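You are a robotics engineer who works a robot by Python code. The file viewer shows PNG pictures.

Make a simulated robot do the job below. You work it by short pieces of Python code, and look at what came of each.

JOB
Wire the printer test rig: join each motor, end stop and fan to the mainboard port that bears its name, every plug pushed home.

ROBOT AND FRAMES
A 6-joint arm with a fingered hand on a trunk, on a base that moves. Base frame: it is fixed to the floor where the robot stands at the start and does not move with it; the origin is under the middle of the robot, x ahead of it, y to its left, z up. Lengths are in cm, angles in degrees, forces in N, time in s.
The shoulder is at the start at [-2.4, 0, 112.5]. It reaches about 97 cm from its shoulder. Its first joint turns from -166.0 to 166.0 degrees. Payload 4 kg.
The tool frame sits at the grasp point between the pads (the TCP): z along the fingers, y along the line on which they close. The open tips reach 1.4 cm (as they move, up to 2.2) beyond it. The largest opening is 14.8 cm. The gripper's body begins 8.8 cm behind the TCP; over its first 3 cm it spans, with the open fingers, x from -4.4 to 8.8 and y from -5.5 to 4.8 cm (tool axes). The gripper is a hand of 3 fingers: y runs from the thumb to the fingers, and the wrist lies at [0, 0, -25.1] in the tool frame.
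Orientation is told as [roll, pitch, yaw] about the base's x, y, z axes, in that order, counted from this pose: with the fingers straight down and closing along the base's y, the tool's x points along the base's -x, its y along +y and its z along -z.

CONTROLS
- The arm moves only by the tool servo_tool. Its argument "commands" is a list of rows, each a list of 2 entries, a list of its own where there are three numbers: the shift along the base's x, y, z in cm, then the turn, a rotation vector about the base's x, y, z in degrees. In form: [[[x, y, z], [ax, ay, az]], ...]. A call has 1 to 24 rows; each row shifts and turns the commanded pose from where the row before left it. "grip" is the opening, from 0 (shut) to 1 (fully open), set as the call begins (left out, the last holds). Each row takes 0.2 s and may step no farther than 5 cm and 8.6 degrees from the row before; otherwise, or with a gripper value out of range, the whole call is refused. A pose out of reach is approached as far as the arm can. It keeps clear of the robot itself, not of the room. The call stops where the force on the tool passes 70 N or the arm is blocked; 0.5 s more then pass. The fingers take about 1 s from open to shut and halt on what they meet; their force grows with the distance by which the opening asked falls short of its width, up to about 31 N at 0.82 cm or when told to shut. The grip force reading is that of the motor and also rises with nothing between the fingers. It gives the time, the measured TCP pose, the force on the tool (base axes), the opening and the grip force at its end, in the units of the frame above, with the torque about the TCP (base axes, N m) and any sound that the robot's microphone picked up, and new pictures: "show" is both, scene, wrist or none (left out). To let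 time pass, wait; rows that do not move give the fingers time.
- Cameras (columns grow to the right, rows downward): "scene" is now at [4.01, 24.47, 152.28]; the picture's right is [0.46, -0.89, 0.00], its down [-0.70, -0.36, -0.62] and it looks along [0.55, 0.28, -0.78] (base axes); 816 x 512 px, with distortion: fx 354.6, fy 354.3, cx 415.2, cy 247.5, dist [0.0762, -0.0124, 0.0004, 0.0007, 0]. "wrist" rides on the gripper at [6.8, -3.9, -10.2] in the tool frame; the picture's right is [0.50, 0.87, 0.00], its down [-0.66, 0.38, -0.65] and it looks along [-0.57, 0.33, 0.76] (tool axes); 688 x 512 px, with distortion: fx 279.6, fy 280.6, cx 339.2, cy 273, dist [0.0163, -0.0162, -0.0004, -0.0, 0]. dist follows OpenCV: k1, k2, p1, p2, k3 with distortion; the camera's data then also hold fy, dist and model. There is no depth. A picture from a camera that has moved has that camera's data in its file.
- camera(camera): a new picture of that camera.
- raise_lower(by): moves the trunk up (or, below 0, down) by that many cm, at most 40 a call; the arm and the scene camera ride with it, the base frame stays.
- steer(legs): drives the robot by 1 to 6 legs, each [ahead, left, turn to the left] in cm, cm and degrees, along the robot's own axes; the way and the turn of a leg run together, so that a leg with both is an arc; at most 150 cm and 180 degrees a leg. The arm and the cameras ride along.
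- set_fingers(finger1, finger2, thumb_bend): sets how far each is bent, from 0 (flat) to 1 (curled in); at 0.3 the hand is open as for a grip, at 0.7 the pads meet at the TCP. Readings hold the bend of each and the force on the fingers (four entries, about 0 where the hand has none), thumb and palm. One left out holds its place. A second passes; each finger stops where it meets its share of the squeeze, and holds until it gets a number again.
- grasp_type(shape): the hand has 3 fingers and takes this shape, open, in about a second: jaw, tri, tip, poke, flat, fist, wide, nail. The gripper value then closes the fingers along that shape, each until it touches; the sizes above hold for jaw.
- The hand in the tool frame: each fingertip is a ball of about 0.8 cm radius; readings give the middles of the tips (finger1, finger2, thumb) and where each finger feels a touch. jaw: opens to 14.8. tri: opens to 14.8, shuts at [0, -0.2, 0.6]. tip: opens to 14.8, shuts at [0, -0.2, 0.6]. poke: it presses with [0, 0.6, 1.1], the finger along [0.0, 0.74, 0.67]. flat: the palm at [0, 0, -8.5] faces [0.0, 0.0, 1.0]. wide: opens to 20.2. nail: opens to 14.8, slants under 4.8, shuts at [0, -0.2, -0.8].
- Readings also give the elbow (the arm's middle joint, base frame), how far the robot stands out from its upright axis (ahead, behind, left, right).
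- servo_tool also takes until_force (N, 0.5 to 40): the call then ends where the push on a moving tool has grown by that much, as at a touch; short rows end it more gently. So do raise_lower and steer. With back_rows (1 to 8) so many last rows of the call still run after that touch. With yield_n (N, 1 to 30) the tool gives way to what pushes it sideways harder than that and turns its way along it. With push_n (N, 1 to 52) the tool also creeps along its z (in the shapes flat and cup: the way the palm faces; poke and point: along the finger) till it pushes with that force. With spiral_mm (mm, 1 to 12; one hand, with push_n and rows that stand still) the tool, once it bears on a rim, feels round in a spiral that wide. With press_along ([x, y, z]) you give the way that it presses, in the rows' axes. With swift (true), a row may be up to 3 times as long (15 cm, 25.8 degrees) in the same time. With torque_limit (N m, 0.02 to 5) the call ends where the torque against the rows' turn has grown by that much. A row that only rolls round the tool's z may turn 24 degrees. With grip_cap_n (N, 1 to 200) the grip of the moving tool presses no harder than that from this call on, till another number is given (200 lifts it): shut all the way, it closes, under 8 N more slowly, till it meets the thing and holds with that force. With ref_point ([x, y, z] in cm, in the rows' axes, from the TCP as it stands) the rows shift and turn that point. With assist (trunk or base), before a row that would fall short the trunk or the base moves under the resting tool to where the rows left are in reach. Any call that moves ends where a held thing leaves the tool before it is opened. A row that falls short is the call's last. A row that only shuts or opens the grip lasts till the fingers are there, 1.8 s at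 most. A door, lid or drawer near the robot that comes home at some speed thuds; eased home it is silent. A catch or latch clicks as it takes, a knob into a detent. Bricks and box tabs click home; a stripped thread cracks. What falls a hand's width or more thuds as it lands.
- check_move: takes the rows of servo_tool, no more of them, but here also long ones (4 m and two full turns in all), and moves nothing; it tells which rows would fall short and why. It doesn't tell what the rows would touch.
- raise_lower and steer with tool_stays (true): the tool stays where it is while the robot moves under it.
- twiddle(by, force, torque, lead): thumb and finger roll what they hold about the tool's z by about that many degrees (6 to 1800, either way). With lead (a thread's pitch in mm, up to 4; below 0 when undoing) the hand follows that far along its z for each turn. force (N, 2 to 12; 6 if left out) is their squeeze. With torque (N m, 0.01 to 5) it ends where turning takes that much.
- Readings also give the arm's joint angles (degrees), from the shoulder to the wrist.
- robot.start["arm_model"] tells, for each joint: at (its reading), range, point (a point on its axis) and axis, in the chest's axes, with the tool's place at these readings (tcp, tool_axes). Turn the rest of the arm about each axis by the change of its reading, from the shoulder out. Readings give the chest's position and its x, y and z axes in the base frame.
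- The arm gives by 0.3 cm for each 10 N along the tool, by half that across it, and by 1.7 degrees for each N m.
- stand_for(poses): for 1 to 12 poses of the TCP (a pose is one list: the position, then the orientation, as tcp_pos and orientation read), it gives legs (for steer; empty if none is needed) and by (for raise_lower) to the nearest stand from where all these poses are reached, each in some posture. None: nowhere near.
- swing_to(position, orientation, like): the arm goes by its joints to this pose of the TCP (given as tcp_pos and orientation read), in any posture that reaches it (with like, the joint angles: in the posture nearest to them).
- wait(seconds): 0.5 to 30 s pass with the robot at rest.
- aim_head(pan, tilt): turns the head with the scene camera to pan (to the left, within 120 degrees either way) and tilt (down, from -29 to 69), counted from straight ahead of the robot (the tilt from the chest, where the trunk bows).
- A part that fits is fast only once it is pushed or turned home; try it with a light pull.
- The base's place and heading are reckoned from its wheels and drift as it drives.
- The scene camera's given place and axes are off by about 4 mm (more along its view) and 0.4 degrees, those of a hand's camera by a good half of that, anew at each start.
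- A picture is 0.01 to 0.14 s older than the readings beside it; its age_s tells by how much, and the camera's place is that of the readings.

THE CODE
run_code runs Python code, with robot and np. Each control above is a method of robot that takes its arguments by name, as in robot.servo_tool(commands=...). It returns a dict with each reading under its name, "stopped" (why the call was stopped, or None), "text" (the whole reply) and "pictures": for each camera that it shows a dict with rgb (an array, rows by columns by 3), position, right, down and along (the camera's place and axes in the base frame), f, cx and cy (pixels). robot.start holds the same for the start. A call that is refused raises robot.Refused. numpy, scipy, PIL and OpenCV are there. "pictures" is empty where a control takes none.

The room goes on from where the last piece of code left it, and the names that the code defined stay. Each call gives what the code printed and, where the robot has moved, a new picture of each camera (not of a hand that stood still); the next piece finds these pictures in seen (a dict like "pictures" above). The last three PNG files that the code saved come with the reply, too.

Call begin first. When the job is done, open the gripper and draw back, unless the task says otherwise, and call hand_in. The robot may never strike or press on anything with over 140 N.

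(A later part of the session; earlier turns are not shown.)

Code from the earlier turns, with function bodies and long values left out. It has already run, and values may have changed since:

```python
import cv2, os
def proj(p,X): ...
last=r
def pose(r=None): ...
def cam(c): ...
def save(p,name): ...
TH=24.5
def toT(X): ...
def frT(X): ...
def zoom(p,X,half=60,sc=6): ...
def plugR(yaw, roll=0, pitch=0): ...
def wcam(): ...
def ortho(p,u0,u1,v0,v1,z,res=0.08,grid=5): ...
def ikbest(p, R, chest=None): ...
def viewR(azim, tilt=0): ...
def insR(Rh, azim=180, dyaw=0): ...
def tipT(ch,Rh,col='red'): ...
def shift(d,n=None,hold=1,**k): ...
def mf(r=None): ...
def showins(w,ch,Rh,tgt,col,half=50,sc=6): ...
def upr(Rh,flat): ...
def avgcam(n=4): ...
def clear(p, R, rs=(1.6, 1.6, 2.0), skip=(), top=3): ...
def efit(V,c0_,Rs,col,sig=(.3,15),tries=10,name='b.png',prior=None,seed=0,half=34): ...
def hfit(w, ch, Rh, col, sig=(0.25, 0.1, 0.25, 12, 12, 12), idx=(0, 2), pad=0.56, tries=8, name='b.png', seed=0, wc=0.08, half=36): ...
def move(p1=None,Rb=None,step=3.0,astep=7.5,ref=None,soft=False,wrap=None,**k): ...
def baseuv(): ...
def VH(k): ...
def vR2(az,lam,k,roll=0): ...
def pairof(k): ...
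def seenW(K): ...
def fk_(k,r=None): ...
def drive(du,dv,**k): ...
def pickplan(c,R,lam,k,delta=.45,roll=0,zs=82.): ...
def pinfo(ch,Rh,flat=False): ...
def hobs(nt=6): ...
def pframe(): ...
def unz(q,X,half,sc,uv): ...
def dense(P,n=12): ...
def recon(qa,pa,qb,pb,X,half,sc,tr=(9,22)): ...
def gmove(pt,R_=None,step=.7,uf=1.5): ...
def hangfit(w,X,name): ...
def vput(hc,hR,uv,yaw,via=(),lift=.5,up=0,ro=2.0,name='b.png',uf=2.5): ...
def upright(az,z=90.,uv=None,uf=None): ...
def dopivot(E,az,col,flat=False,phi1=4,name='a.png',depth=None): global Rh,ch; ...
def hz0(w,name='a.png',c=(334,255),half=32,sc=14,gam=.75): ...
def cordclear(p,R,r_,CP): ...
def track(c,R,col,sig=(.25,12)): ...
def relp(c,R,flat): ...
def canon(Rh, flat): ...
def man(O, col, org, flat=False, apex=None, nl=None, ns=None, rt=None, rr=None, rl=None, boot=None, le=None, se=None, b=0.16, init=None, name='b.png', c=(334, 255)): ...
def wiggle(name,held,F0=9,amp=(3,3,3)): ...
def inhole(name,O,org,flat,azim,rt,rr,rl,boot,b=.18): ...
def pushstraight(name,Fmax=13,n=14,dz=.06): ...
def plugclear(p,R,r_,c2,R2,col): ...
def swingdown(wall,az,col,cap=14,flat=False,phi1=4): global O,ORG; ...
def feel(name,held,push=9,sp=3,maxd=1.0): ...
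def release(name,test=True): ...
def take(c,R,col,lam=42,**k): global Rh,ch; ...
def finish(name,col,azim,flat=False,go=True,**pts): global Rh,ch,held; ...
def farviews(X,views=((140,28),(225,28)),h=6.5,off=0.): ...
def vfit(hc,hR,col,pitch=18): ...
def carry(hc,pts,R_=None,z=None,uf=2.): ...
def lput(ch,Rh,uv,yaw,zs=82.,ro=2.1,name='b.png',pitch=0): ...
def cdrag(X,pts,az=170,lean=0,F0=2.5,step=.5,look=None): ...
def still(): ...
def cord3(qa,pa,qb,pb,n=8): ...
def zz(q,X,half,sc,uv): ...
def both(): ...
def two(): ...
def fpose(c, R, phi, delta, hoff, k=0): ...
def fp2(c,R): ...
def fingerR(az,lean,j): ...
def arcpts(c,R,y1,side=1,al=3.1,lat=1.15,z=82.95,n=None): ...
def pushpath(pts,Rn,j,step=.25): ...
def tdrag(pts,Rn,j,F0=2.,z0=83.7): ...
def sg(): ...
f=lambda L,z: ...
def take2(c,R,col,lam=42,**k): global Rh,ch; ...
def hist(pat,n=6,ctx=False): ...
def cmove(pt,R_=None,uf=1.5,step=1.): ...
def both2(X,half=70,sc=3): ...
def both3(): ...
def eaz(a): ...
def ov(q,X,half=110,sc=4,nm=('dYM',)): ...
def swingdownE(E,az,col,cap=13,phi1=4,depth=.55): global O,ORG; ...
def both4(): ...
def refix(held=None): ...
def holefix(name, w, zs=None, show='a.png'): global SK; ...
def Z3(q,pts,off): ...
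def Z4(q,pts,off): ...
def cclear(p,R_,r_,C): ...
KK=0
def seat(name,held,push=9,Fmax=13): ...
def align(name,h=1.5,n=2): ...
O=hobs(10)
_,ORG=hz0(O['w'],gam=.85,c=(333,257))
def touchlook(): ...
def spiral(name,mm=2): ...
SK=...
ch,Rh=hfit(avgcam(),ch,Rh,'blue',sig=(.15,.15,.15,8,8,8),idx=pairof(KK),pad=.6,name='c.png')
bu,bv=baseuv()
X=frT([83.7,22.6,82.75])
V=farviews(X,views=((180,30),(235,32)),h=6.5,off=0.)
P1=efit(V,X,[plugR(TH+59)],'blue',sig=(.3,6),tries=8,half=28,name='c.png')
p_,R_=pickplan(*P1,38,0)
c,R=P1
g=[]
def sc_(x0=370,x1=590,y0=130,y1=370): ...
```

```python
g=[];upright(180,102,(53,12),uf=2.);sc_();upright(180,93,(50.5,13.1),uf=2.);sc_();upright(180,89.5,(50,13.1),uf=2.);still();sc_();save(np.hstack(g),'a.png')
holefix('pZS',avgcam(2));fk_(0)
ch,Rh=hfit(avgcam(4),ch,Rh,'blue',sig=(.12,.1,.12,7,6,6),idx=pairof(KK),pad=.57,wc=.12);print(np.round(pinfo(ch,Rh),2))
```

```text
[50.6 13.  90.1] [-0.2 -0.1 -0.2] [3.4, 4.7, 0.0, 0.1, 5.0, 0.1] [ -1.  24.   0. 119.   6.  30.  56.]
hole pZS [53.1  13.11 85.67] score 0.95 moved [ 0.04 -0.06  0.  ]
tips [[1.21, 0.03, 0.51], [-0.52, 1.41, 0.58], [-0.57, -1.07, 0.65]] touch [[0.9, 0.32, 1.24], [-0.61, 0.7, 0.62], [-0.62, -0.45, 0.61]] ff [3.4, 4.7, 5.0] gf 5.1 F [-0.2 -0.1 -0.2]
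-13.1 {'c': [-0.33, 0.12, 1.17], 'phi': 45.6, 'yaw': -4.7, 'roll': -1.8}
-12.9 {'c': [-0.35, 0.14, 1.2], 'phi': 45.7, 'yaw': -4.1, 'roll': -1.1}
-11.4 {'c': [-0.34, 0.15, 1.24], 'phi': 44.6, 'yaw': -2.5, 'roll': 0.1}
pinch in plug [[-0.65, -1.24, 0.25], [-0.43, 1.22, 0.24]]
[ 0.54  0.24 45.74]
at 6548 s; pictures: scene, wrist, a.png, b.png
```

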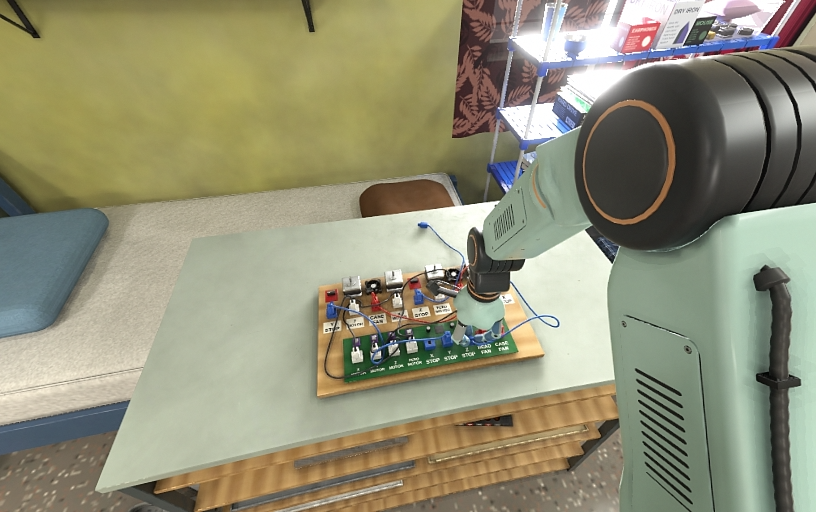

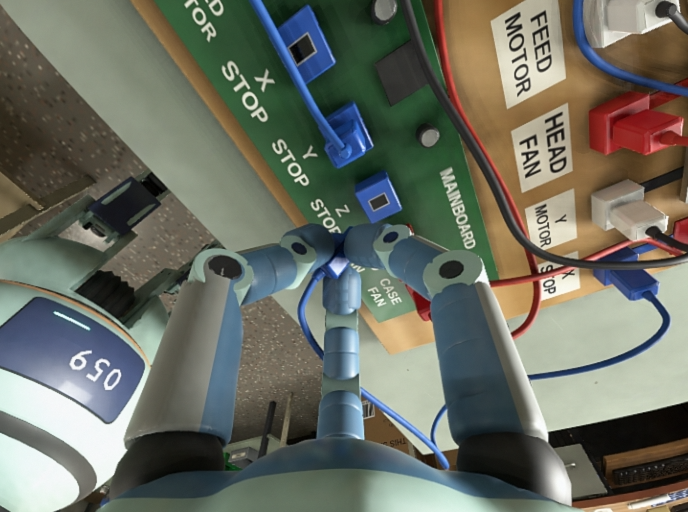

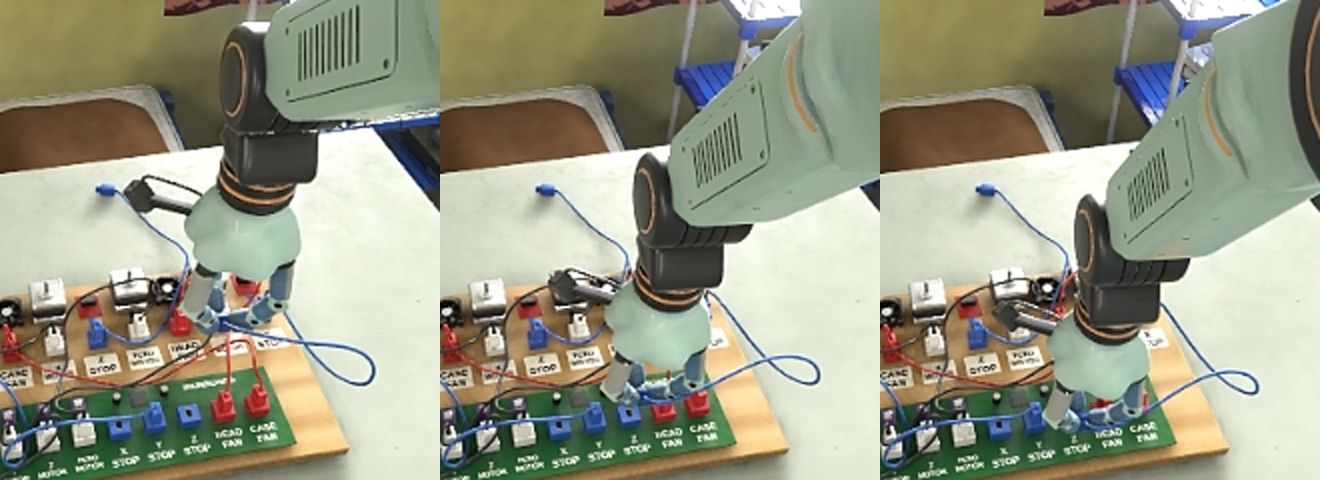

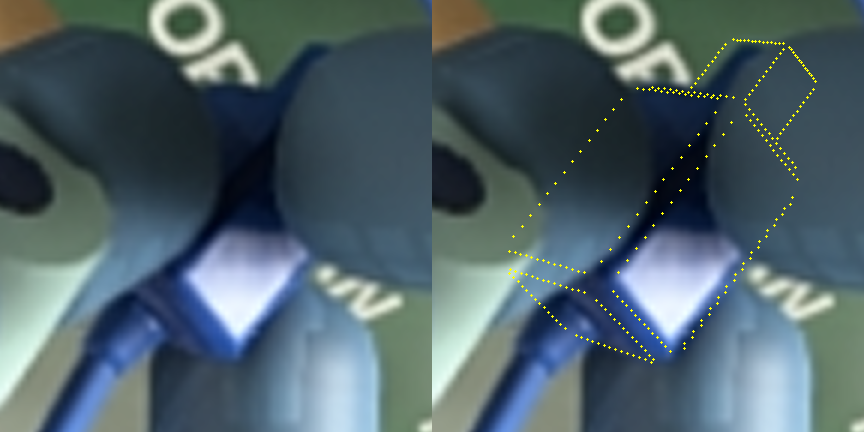

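```python
swingdown('pZS',180,'blue',cap=12)
```

```text
delta,hoff,phi 0.54 0.24 46
wall at 1.84 nominal 1.83 height 1.19 1.17
[(0.6, -0.2, 4.2, 1.5), (0.6, 0.2, 3.9, 0.9), (0.8, -0.4, 4.0, 0.8), (0.8, 0.1, 4.2, 0.5), (1.7, 0.3, 4.1, 0.6), (0.9, -0.4, 4.1, 0.5), (1.1, -0.2, 4.1, 0.6)]
tips [[0.57, -0.01, 0.36], [-0.42, 1.23, 0.62], [-0.55, -0.96, 0.52]] touch [[-0.03, -0.06, 0.43], [-0.47, 0.61, 0.56], [-0.49, -0.45, 0.58]] ff [0.8, 4.1, 4.3] gf 4.6 F [ 0.3 -0.1  0.8]
-7.0 {'c': [-0.52, 0.12, 1.18], 'phi': 11.6, 'yaw': -7.3, 'roll': -8.2}
-5.6 {'c': [-0.58, 0.1, 1.13], 'phi': 3.0, 'yaw': -6.1, 'roll': -5.4}
-4.3 {'c': [-0.57, 0.09, 1.12], 'phi': 4.8, 'yaw': -6.3, 'roll': -0.8}
pinch in plug [[-0.67, -1.06, 0.06], [-0.51, 1.13, 0.27]]
tips [[0.43, 0.06, 0.19], [-0.31, 1.26, 0.65], [-0.49, -0.88, 0.54]] touch [[-0.05, 0.02, 0.36], [-0.38, 0.66, 0.37], [-0.54, -0.48, 0.59]] ff [2.9, 7.4, 7.6] gf 8.5 F [-0.1  0.1 -0. ]
[[-0.11, 0.05, 0.38], [-0.41, 0.69, 0.52], [-0.52, -0.49, 0.61]] [[0.43, 0.06, 0.19], [-0.31, 1.26, 0.65], [-0.49, -0.88, 0.54]] [3.  7.4 7.6]
at 6569 s; pictures: scene, wrist, c.png, b.png, a.png
```

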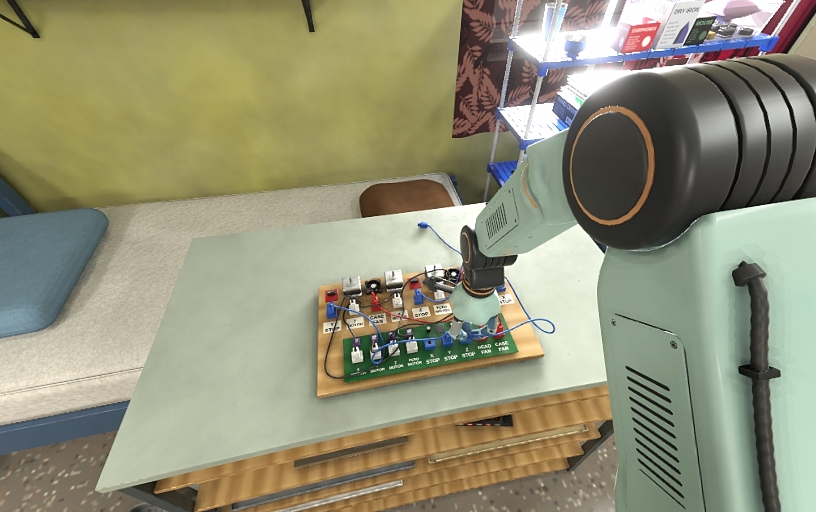

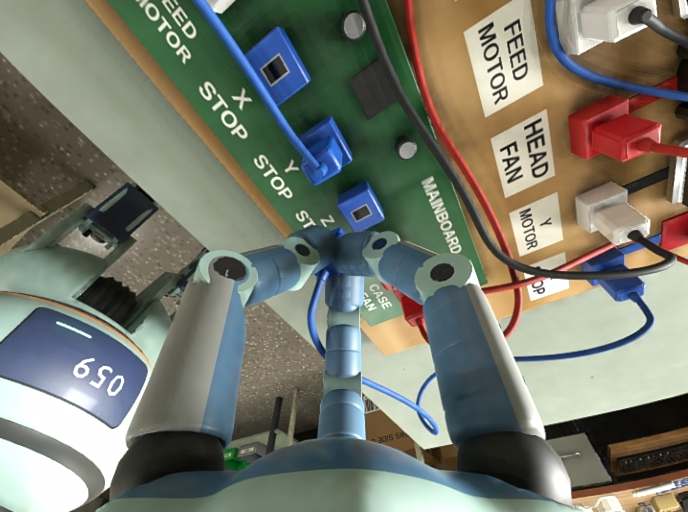

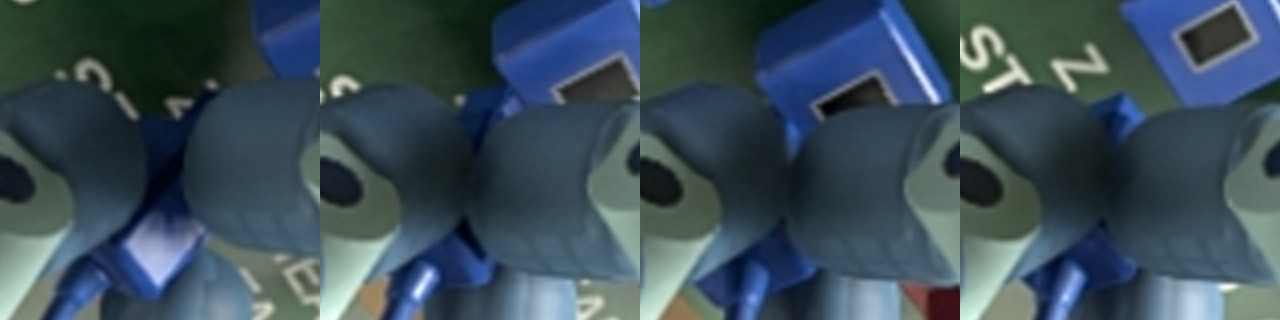

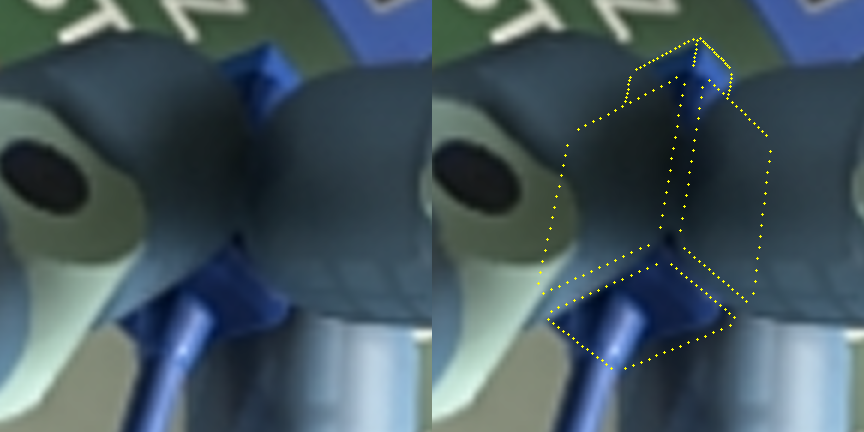

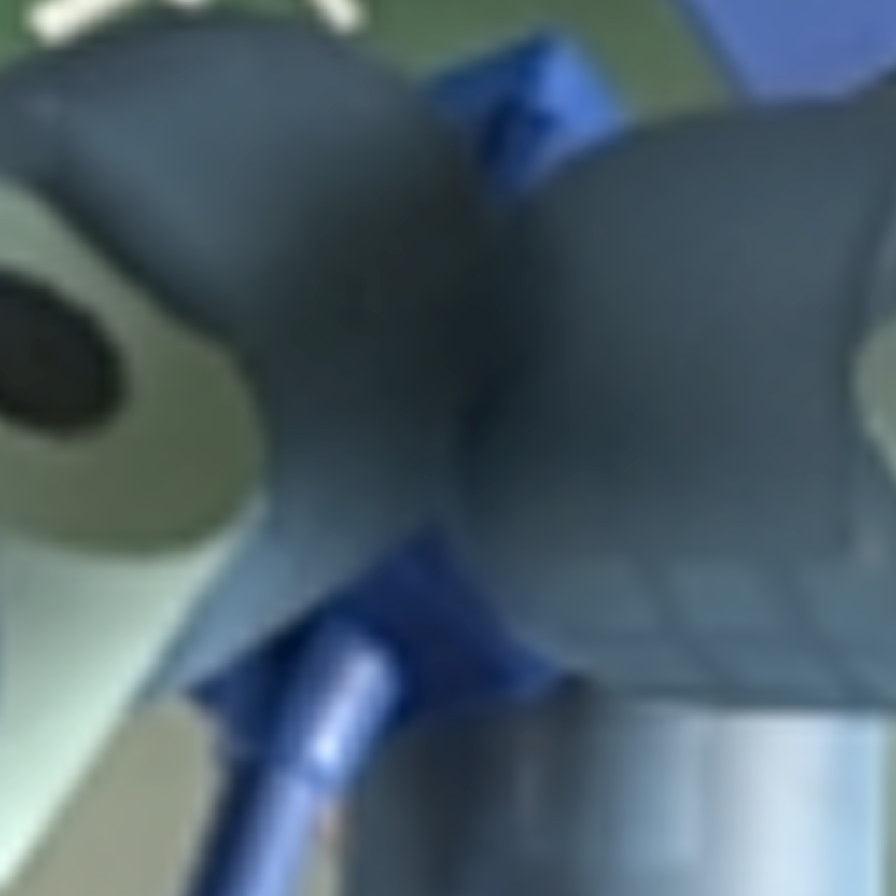

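```python
ch,Rh=man(O,'blue',ORG,False,c=(333,257),name='c.png',apex=(560,32),nl=(428,85),ns=(625,112),rt=(412,562),rr=(530,685),rl=(197,692),boot=(335,668),le=(440,718))
print(np.round(pinfo(ch,Rh),2));held=(ch,Rh,'blue');K=tipT(ch,Rh,'blue')
Ri=insR(upr(Rh,False),0);pf=frT(SK['pXS']-[0,0,.8])-Ri@K
print(clear(pf,Ri,(.5,1.2,1.2),skip=('pXS',),top=3),clear(pf,Ri,(1.65,)*3,skip=('pXS',),top=2),ikbest(pf,Ri))
p_,R_=pose();gmove(toT(p_+R_@K)*[1,1,0]+[0,0,92.5],step=.7);gmove([55.6,20.9,92.5],Ri,step=.8);holefix('pXS',avgcam(2))
g=[];Xg=frT(SK['pXS']+[0,0,2.5]);both4();gmove(SK['pXS']+[2.2,0,2.2],Ri,step=.5);both4();save(np.hstack(g),'b.png');still()
```

```text
24.7 {'c': [-0.61, 0.15, 1.25], 'phi': 16.4, 'yaw': -4.5, 'roll': -10.0} tip [-0.09  0.01  3.02] T [[-0.68, 0.03, 0.75], [-0.69, -0.55, 0.31], [-0.54, 0.63, 0.38]] sd [0.03 0.02 0.04 0.66 0.74 1.79] [-1.5, -0.6, -1.8, -1.1, 2.3, 0.4, -4.4, -2.9, 0.8, 0.3, 0.7, 0.9, 1.8, -1.3, 0.6, -1.1, -0.1, -0.1, 0.5, -0.3, 0.4, -0.5]
[ 0.57  0.39 16.67]
[(0.1, 'pFMplug', 'th3'), (0.81, 'pYSplug', 'f22'), (1.4, 'pFM', 'th0')] [(-0.21, 'pFMplug', 'th2'), (0.57, 'pYSplug', 'f22')] (array([-11.,  40.,   0.,  93.,   1.,  57.,  82.]), True)
[51.59 13.47 92.5 ] True [ 0.  -0.1  0.2] []
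[55.6, 20.9, 92.5] True [ 0.2  0.  -0.4] []
hole pXS [53.   20.95 85.67] score 0.94 moved [-0.1   0.04  0.  ]
[55.2  20.95 87.87] True [ 0.3 -0.2 -0.1] []
[56.3 21.1 90.8] [-0.1 -0.  -0.2] [3.1, 7.3, 0.1, 0.0, 7.4, 0.0] [-11.  40.   0.  87.   1.  63.  82.]
at 6585 s; pictures: scene, wrist, c.png, b.png
```

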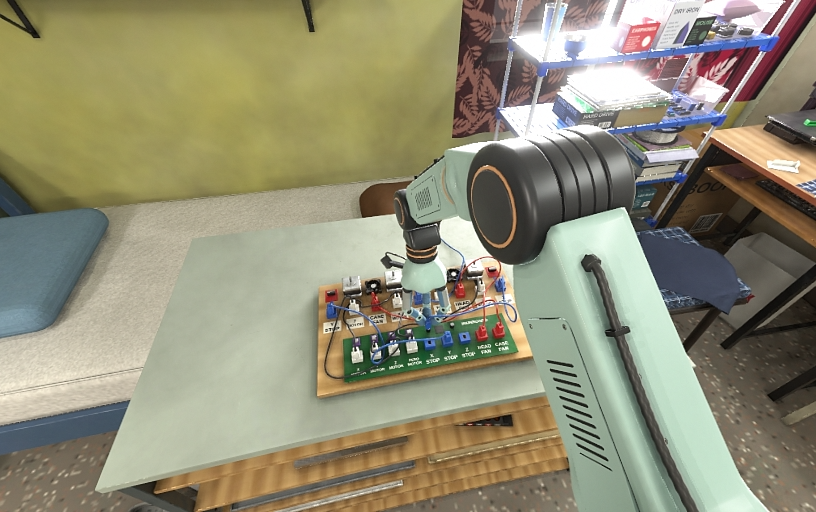

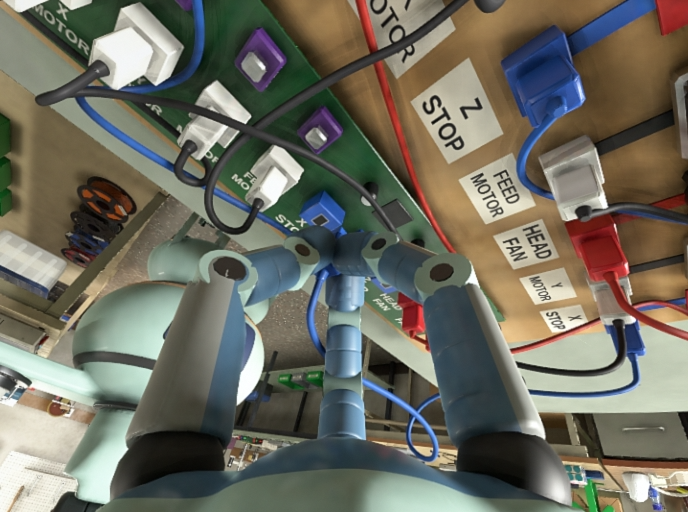

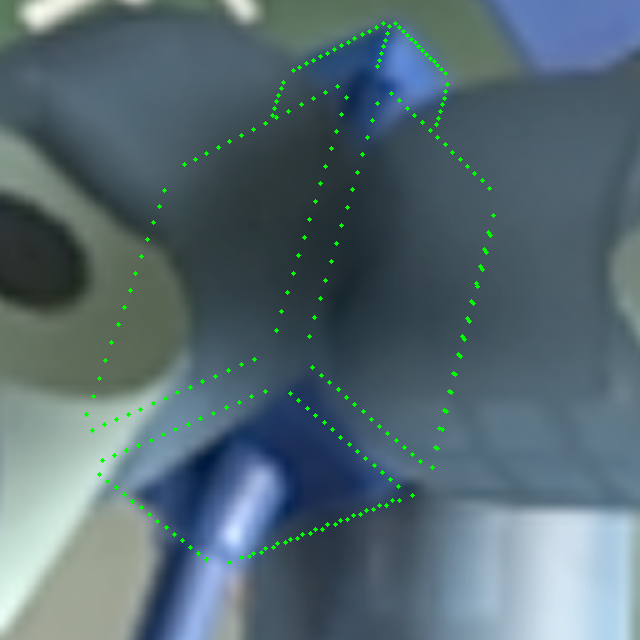

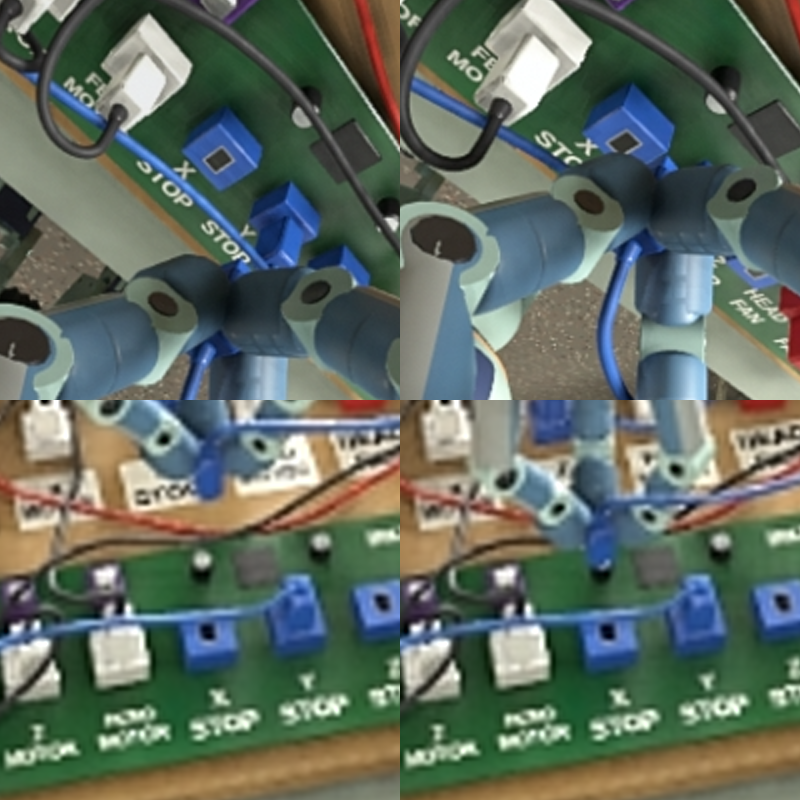

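```python
w=avgcam(2);s=cam('scene')
pa=[zz(w,Xg,100,2,(x-400,y)) for x,y in ((402,85),(440,103),(500,132),(540,155),(565,178))];pb=[zz(s,Xg,40,5,(x-400,y-400)) for x,y in ((402,632),(450,622),(520,618),(600,616),(660,612),(690,598))]
print(cord3(w,pa,s,pb,4)[::3].round(1).tolist())
O=hobs(10);_,ORG=hz0(O['w'],gam=.6,c=(333,257));print((O['TT']@VH(0)).round(2).tolist(),O['FF'].round(1))
```

```text
[[52.7, 26.9, 89.2, 0.3], [52.8, 26.6, 89.0, 0.3], [52.8, 25.3, 88.7, 0.1], [52.9, 24.4, 88.5, 0.3], [52.9, 23.5, 88.3, 0.4], [52.8, 22.7, 88.2, 0.3]]
[[-0.09, 0.07, 0.4], [-0.44, 0.73, 0.5], [-0.44, -0.57, 0.6]] [3.1 7.3 7.4]
at 6588 s; pictures: scene, wrist, a.png
```

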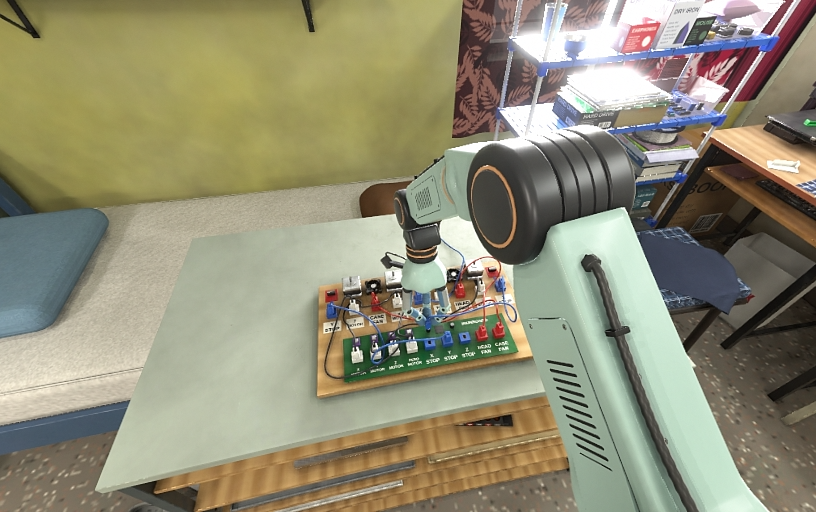

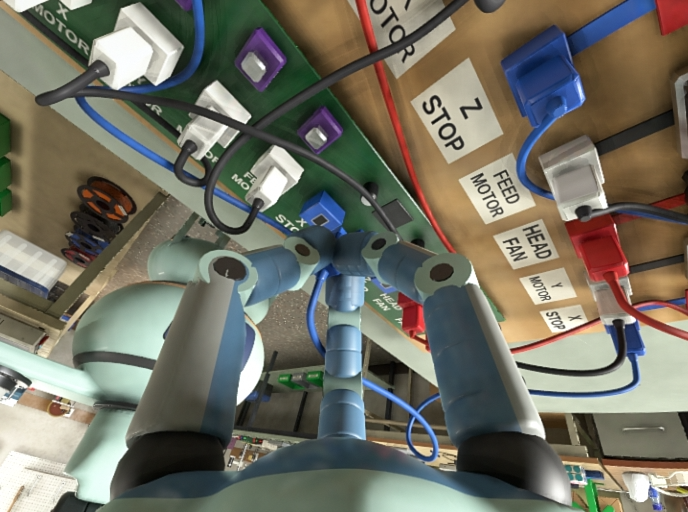

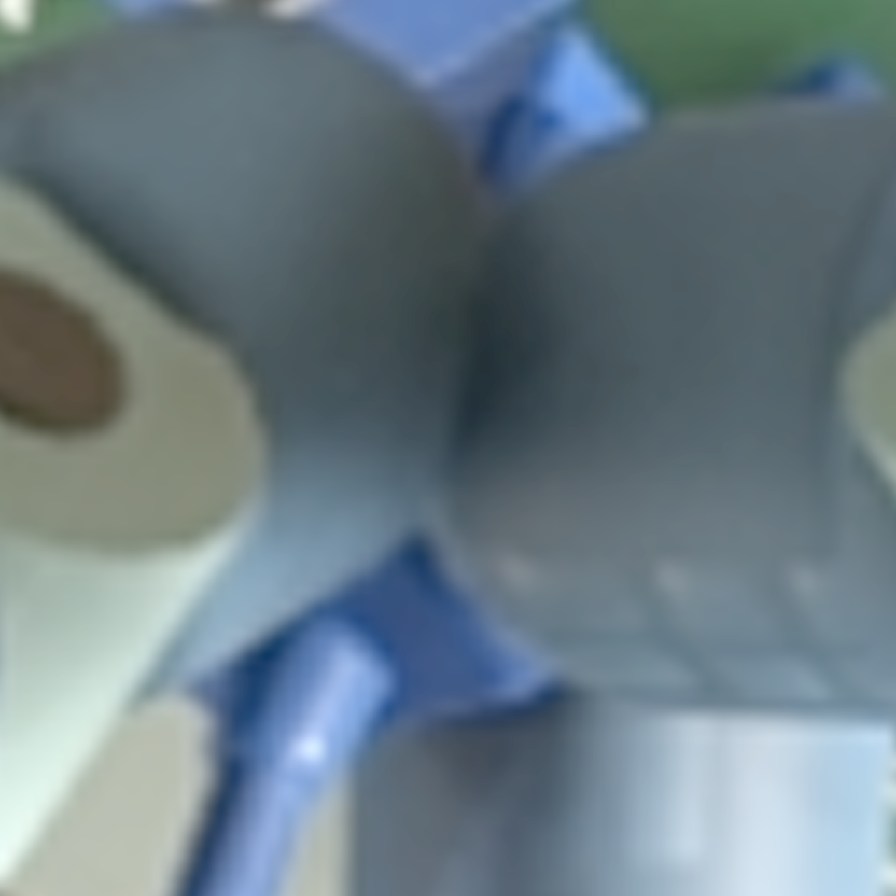

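```python
import inspect
ch,Rh=man(O,'blue',ORG,False,c=(333,257),name='c.png',apex=(572,25),ns=(645,110),rt=(412,562),rr=(535,688),boot=(332,668),le=(440,720),se=(210,715))
held=(ch,Rh,'blue');K=tipT(ch,Rh,'blue');Ri=insR(upr(Rh,False),0)
print(toT(seenW(K))-SK['pXS'], rot_err if 'rot_err' in globals() else '')
w=avgcam(2);save(w['rgb'],'a.png');save(showins(w,ch,Rh,SK['pXS'],'blue',70,5),'b.png')
print(pose())
```

```text
5.0 {'c': [-0.59, 0.07, 1.22], 'phi': 18.3, 'yaw': -4.0, 'roll': -2.2} tip [-0.01 -0.06  2.97] T [[-0.62, 0.02, 0.74], [-0.68, -0.63, 0.35], [-0.5, 0.66, 0.37]] sd [0.03 0.02 0.04 1.16 0.91 2.64] [-0.1, -0.6, -1.0, -0.9, 0.2, 1.3, -0.4, -0.6, -0.5, 0.3, 0.5, 0.7, 1.6, -1.2, 0.1, -0.3, 0.5, -0.3, 0.6, 0.2]
[2.47 0.1  2.28] 
(array([42.46, 42.58, 90.81]), array([[ 0.69,  0.68, -0.26],
       [ 0.67, -0.73, -0.14],
       [-0.28, -0.07, -0.96]]))
at 6588 s; pictures: c.png, a.png, b.png
```

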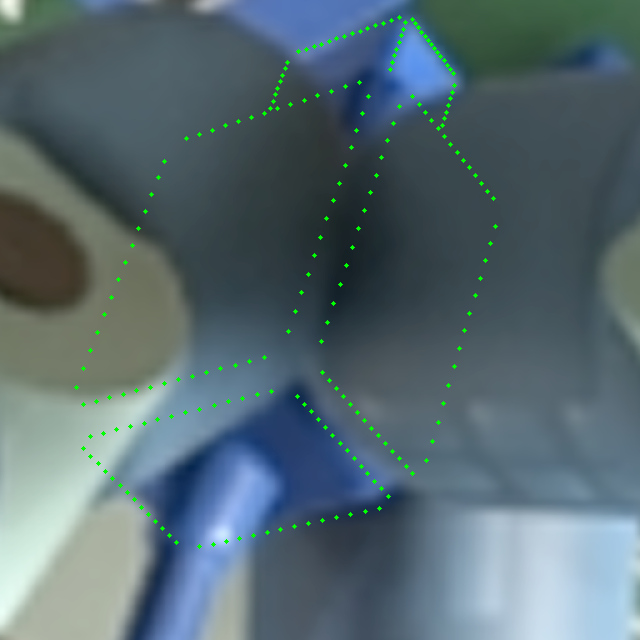

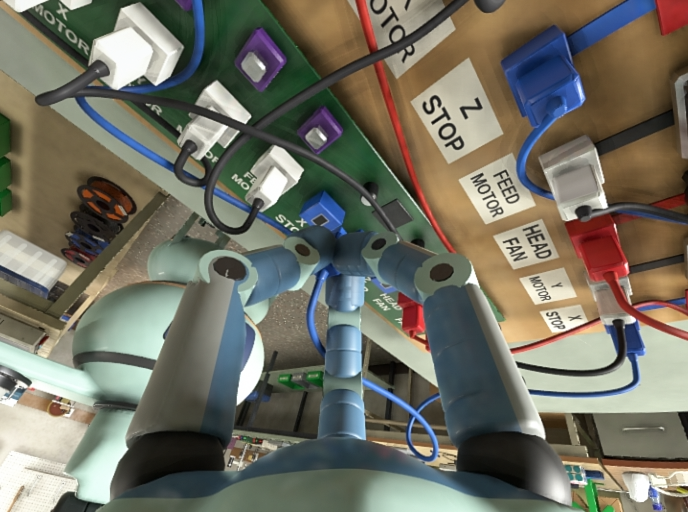

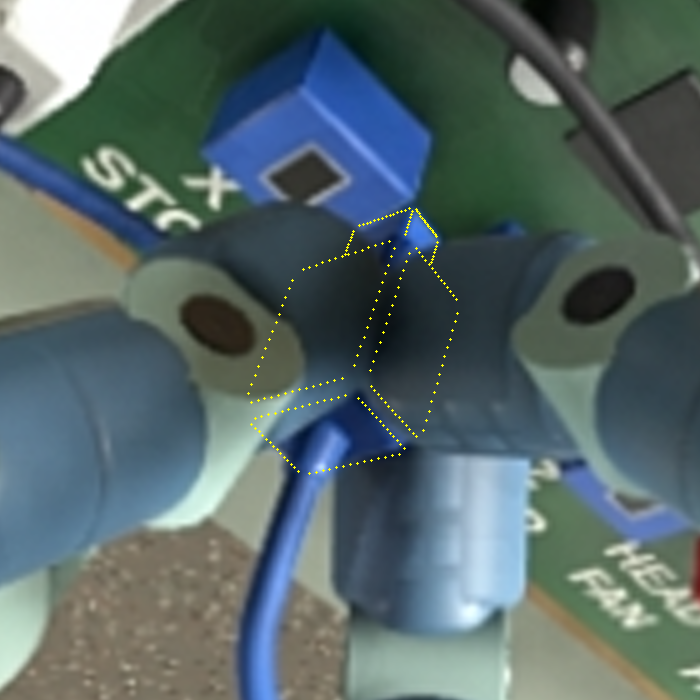

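```python
im0=holefix('pXS',w)
S=SK['pXS']
gmove(S+[2.1,0,2.0],Ri,step=.5)
gmove(S+[1.9,0,1.1],Ri,step=.4)
w1=wcam()
gmove(S+[1.0,0,1.1],Ri,step=.3)
w2=wcam()
save(np.hstack([showins(q,ch,Rh,SK['pXS'],'blue',70,4) for q in (w1,w2)]),'b.png');print(last['finger forces'])
```

```text
hole pXS [53.16 21.05 85.67] score 0.8 moved [0.16 0.1  0.  ]
[55.26 21.05 87.67] True [ 0.1  0.1 -0.1] []
[55.06 21.05 86.77] True [-0.4 -0.3 -0.1] []
[54.16 21.05 86.77] True [-0.1  0.  -0.4] []
[3.0, 7.3, 0.0, 0.0, 7.4, 0.0]
at 6593 s; pictures: scene, wrist, b.png
```

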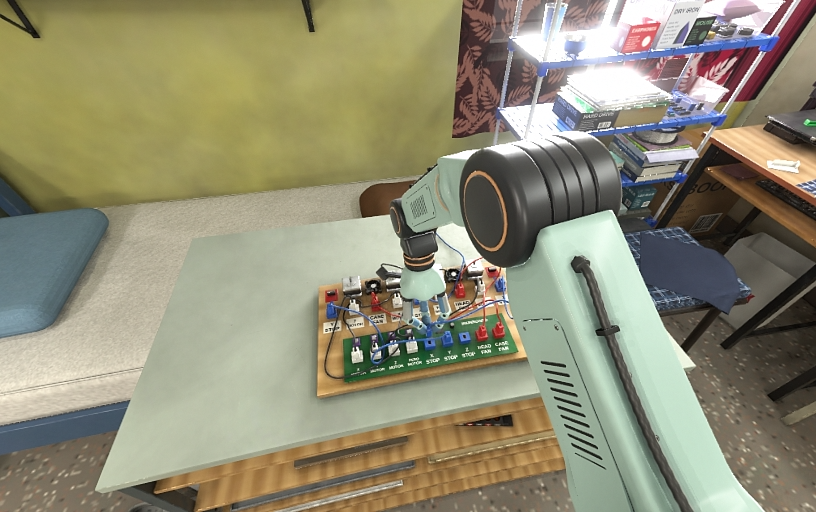

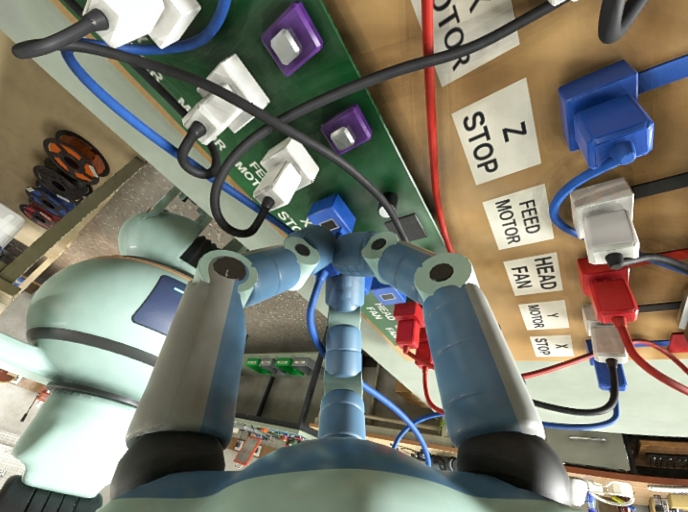

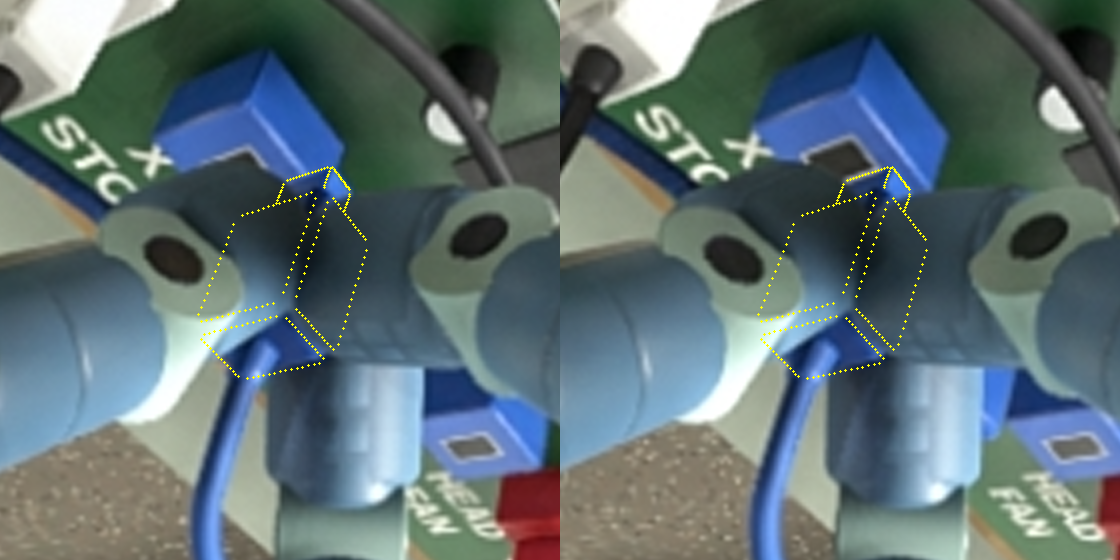

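```python
gmove(S+[0,0,1.3],Ri,step=.3)
e=align('pXS',h=1.4)
w=avgcam(2);save(np.hstack([showins(w,ch,Rh,SK['pXS'],'blue',45,6)]),'b.png');save(holefix('pXS',w),'a.png');print(last['finger forces'],SK['pXS'])
```

```text
[53.16 21.05 86.97] True [ 0.3  0.  -0.1] []
hole pXS [53.14 21.07 85.67] score 0.93 moved [-0.02  0.02  0.  ]
[ 0.16 -0.06  1.15]
hole pXS [53.1  20.99 85.67] score 0.94 moved [-0.04 -0.08  0.  ]
[-0.09  0.08  1.63]
hole pXS [53.08 21.03 85.67] score 0.82 moved [-0.02  0.04  0.  ]
[0.04 0.1  1.43] [-0.2 -0.2  0.1]
hole pXS [53.08 21.03 85.67] score 0.82 moved [0. 0. 0.]
[2.9, 7.4, 0.1, 0.1, 7.4, 0.0] [53.08 21.03 85.67]
at 6600 s; pictures: scene, wrist, b.png, a.png
```

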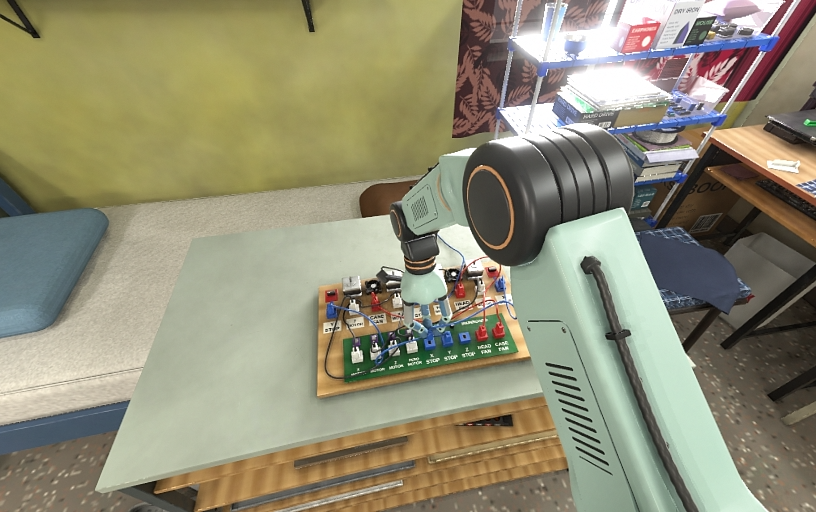

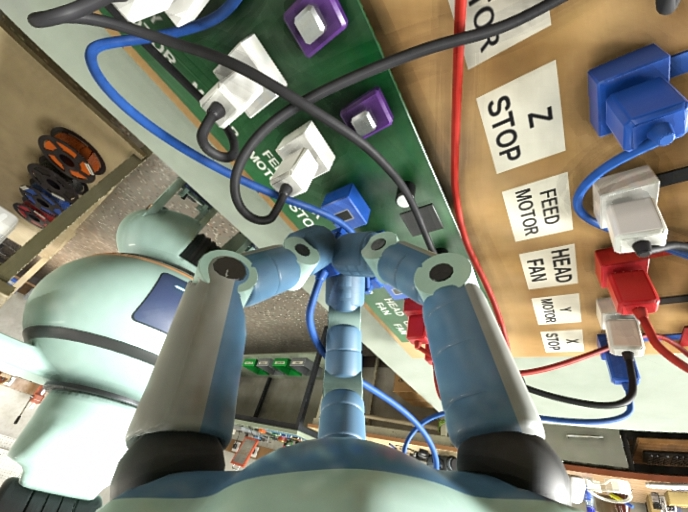

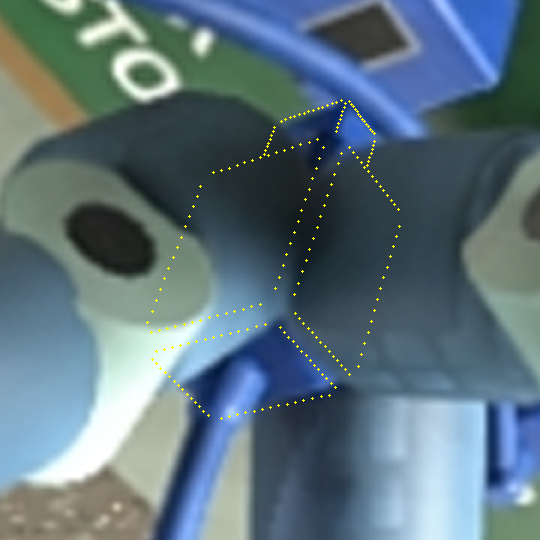

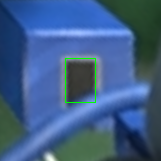

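```python
S=SK['pXS'];rows=[]
for z in (85.9,86.7,87.5,88.3):
    rows.append(np.hstack([ortho(q,S[0]-4,S[0]+2,S[1]-2,S[1]+7,z,res=.03,grid=1) for q in (w1,w2,w)]))
save(np.vstack(rows),'a.png')
s=seen['scene'];p=proj(s,frT(S))[0];save(zoom(s,frT(S+[0,0,1]),36,10)[0],'b.png')
print(toT(w['position']),toT(w2['position']),toT(w1['position']))
```

```text
[61.58 28.86 97.97] [62.78 28.72 97.57] [63.57 28.86 97.71]
at 6600 s; pictures: a.png, b.png
```

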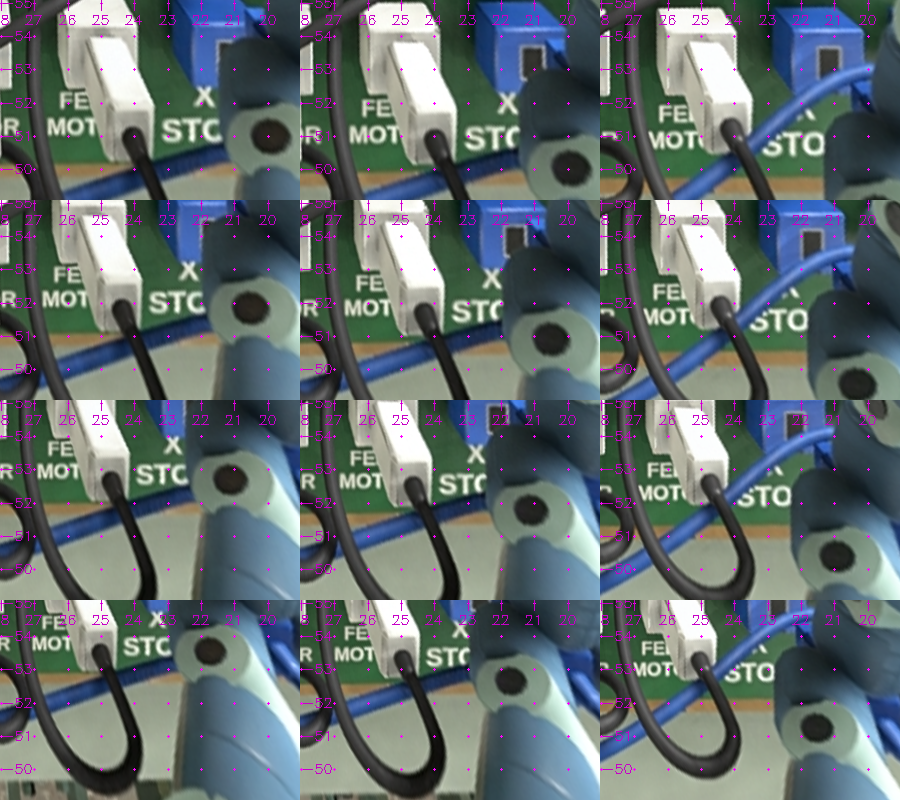

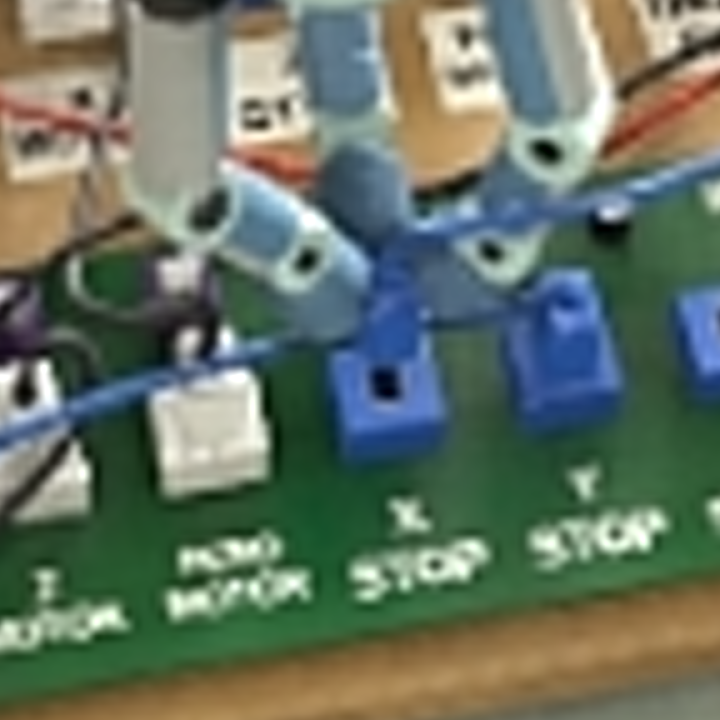

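```python
ws=[w];ss=[seen['scene']]
for i in range(3):
    shift([0,0,.8],n=2,hold=3,until_force=2.);ws.append(avgcam(2));ss.append(robot.camera(camera='scene')['pictures']['scene']);print(mf().round(1),last['finger forces'])
top=np.hstack([zoom(q,frT(S+[0,0,1.2]),45,4)[0] for q in ws]);bot=np.hstack([zoom(q,frT(S+[0,0,1.2]),30,6)[0] for q in ss])
save(np.vstack([top,bot]),'a.png')
```

```text
[-0.  -0.1 -0.2] [3.1, 7.3, 0.0, 0.1, 7.3, 0.0]
[-0.2  0.2 -0.3] [3.2, 7.3, 0.1, 0.0, 7.4, 0.0]
[ 0.   0.1 -0.3] [3.2, 7.3, 0.0, 0.1, 7.4, 0.0]
at 6604 s; pictures: scene, wrist, a.png
```

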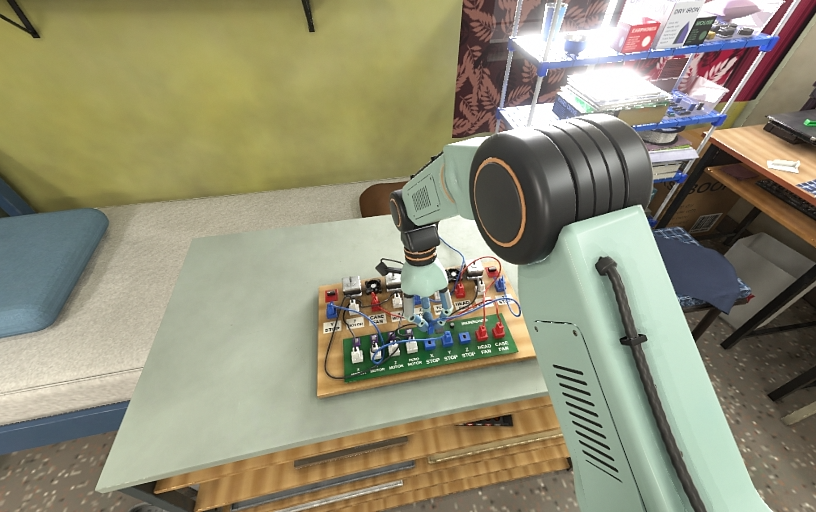

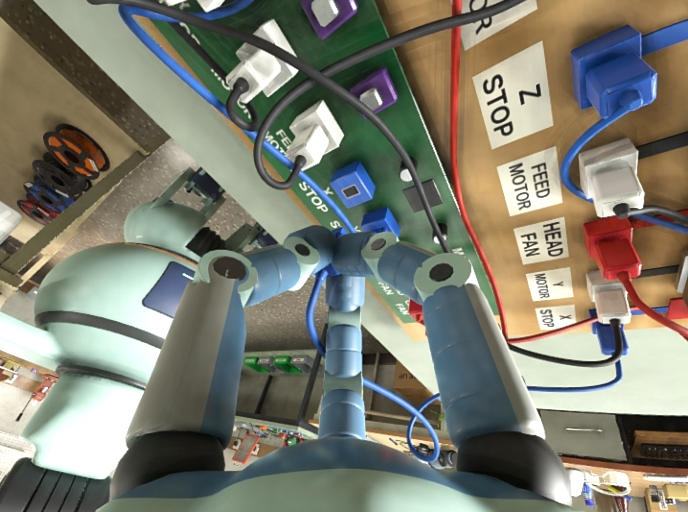

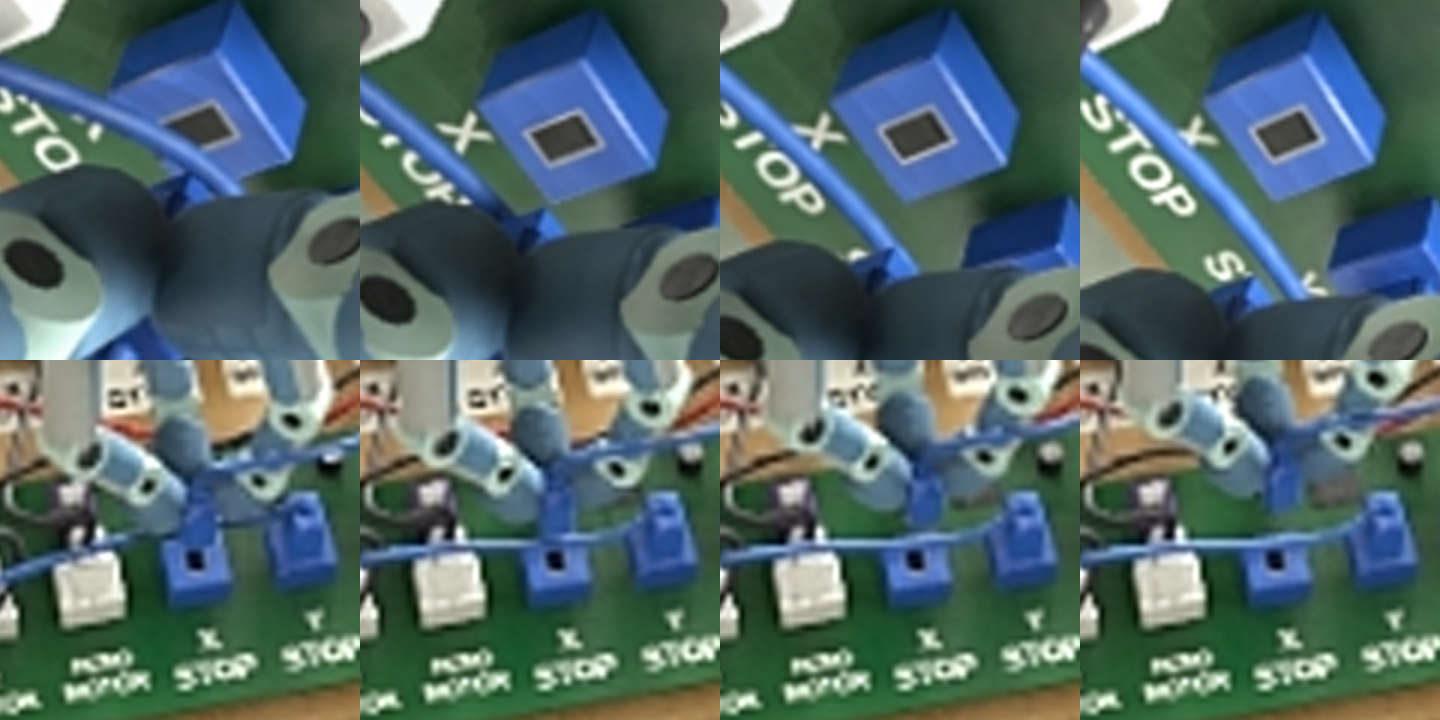

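```python
holefix('pXS',ws[-1]);S=SK['pXS']
gmove(S+[2.3,0,3.8],Ri,step=.6)
gmove(S+[2.3,0,.6],Ri,step=.5)
e=toT(seenW(K))-S;print(e.round(2));shift(frT([2.2,0,.38]-e),n=2,hold=3)
ws=[];ss=[]
for du in (1.4,.7,.2):
    e=toT(seenW(K))-S;print(e.round(2));shift(frT([du,0,.38]-e),n=5,hold=3,until_force=2.)
    ws.append(avgcam(2));ss.append(robot.camera(camera='scene')['pictures']['scene']);print(mf().round(1),last['finger forces'],(toT(seenW(K))-S).round(2))
top=np.hstack([zoom(q,frT(S+[0,0,1.2]),60,4)[0] for q in ws]);bot=np.hstack([zoom(q,frT(S+[0,0,1.2]),30,8)[0] for q in ss])
save(np.vstack([top,bot]),'a.png')
```

```text
hole pXS [53.14 20.99 85.67] score 0.94 moved [ 0.06 -0.04  0.  ]
[55.44 20.99 89.47] True [ 0.2  0.  -0.2] []
[55.44 20.99 86.27] True [-0.2 -0.3 -0.3] []
[ 2.33 -0.11  0.53]
[ 2.2  -0.04  0.46]
[-0.1  0.   0.1] [3.1, 7.2, 0.0, 0.0, 7.2, 0.0] [1.37 0.09 0.24]
[1.37 0.09 0.24]
[-0.4 -0.2 -0.2] [3.1, 7.3, 0.0, 0.0, 7.3, 0.0] [0.82 0.07 0.23]
[0.82 0.07 0.23]
[ 0.   0.2 -0.2] [3.0, 7.3, 0.1, 0.0, 7.3, 0.1] [0.12 0.04 0.5 ]
at 6615 s; pictures: scene, wrist, a.png
```

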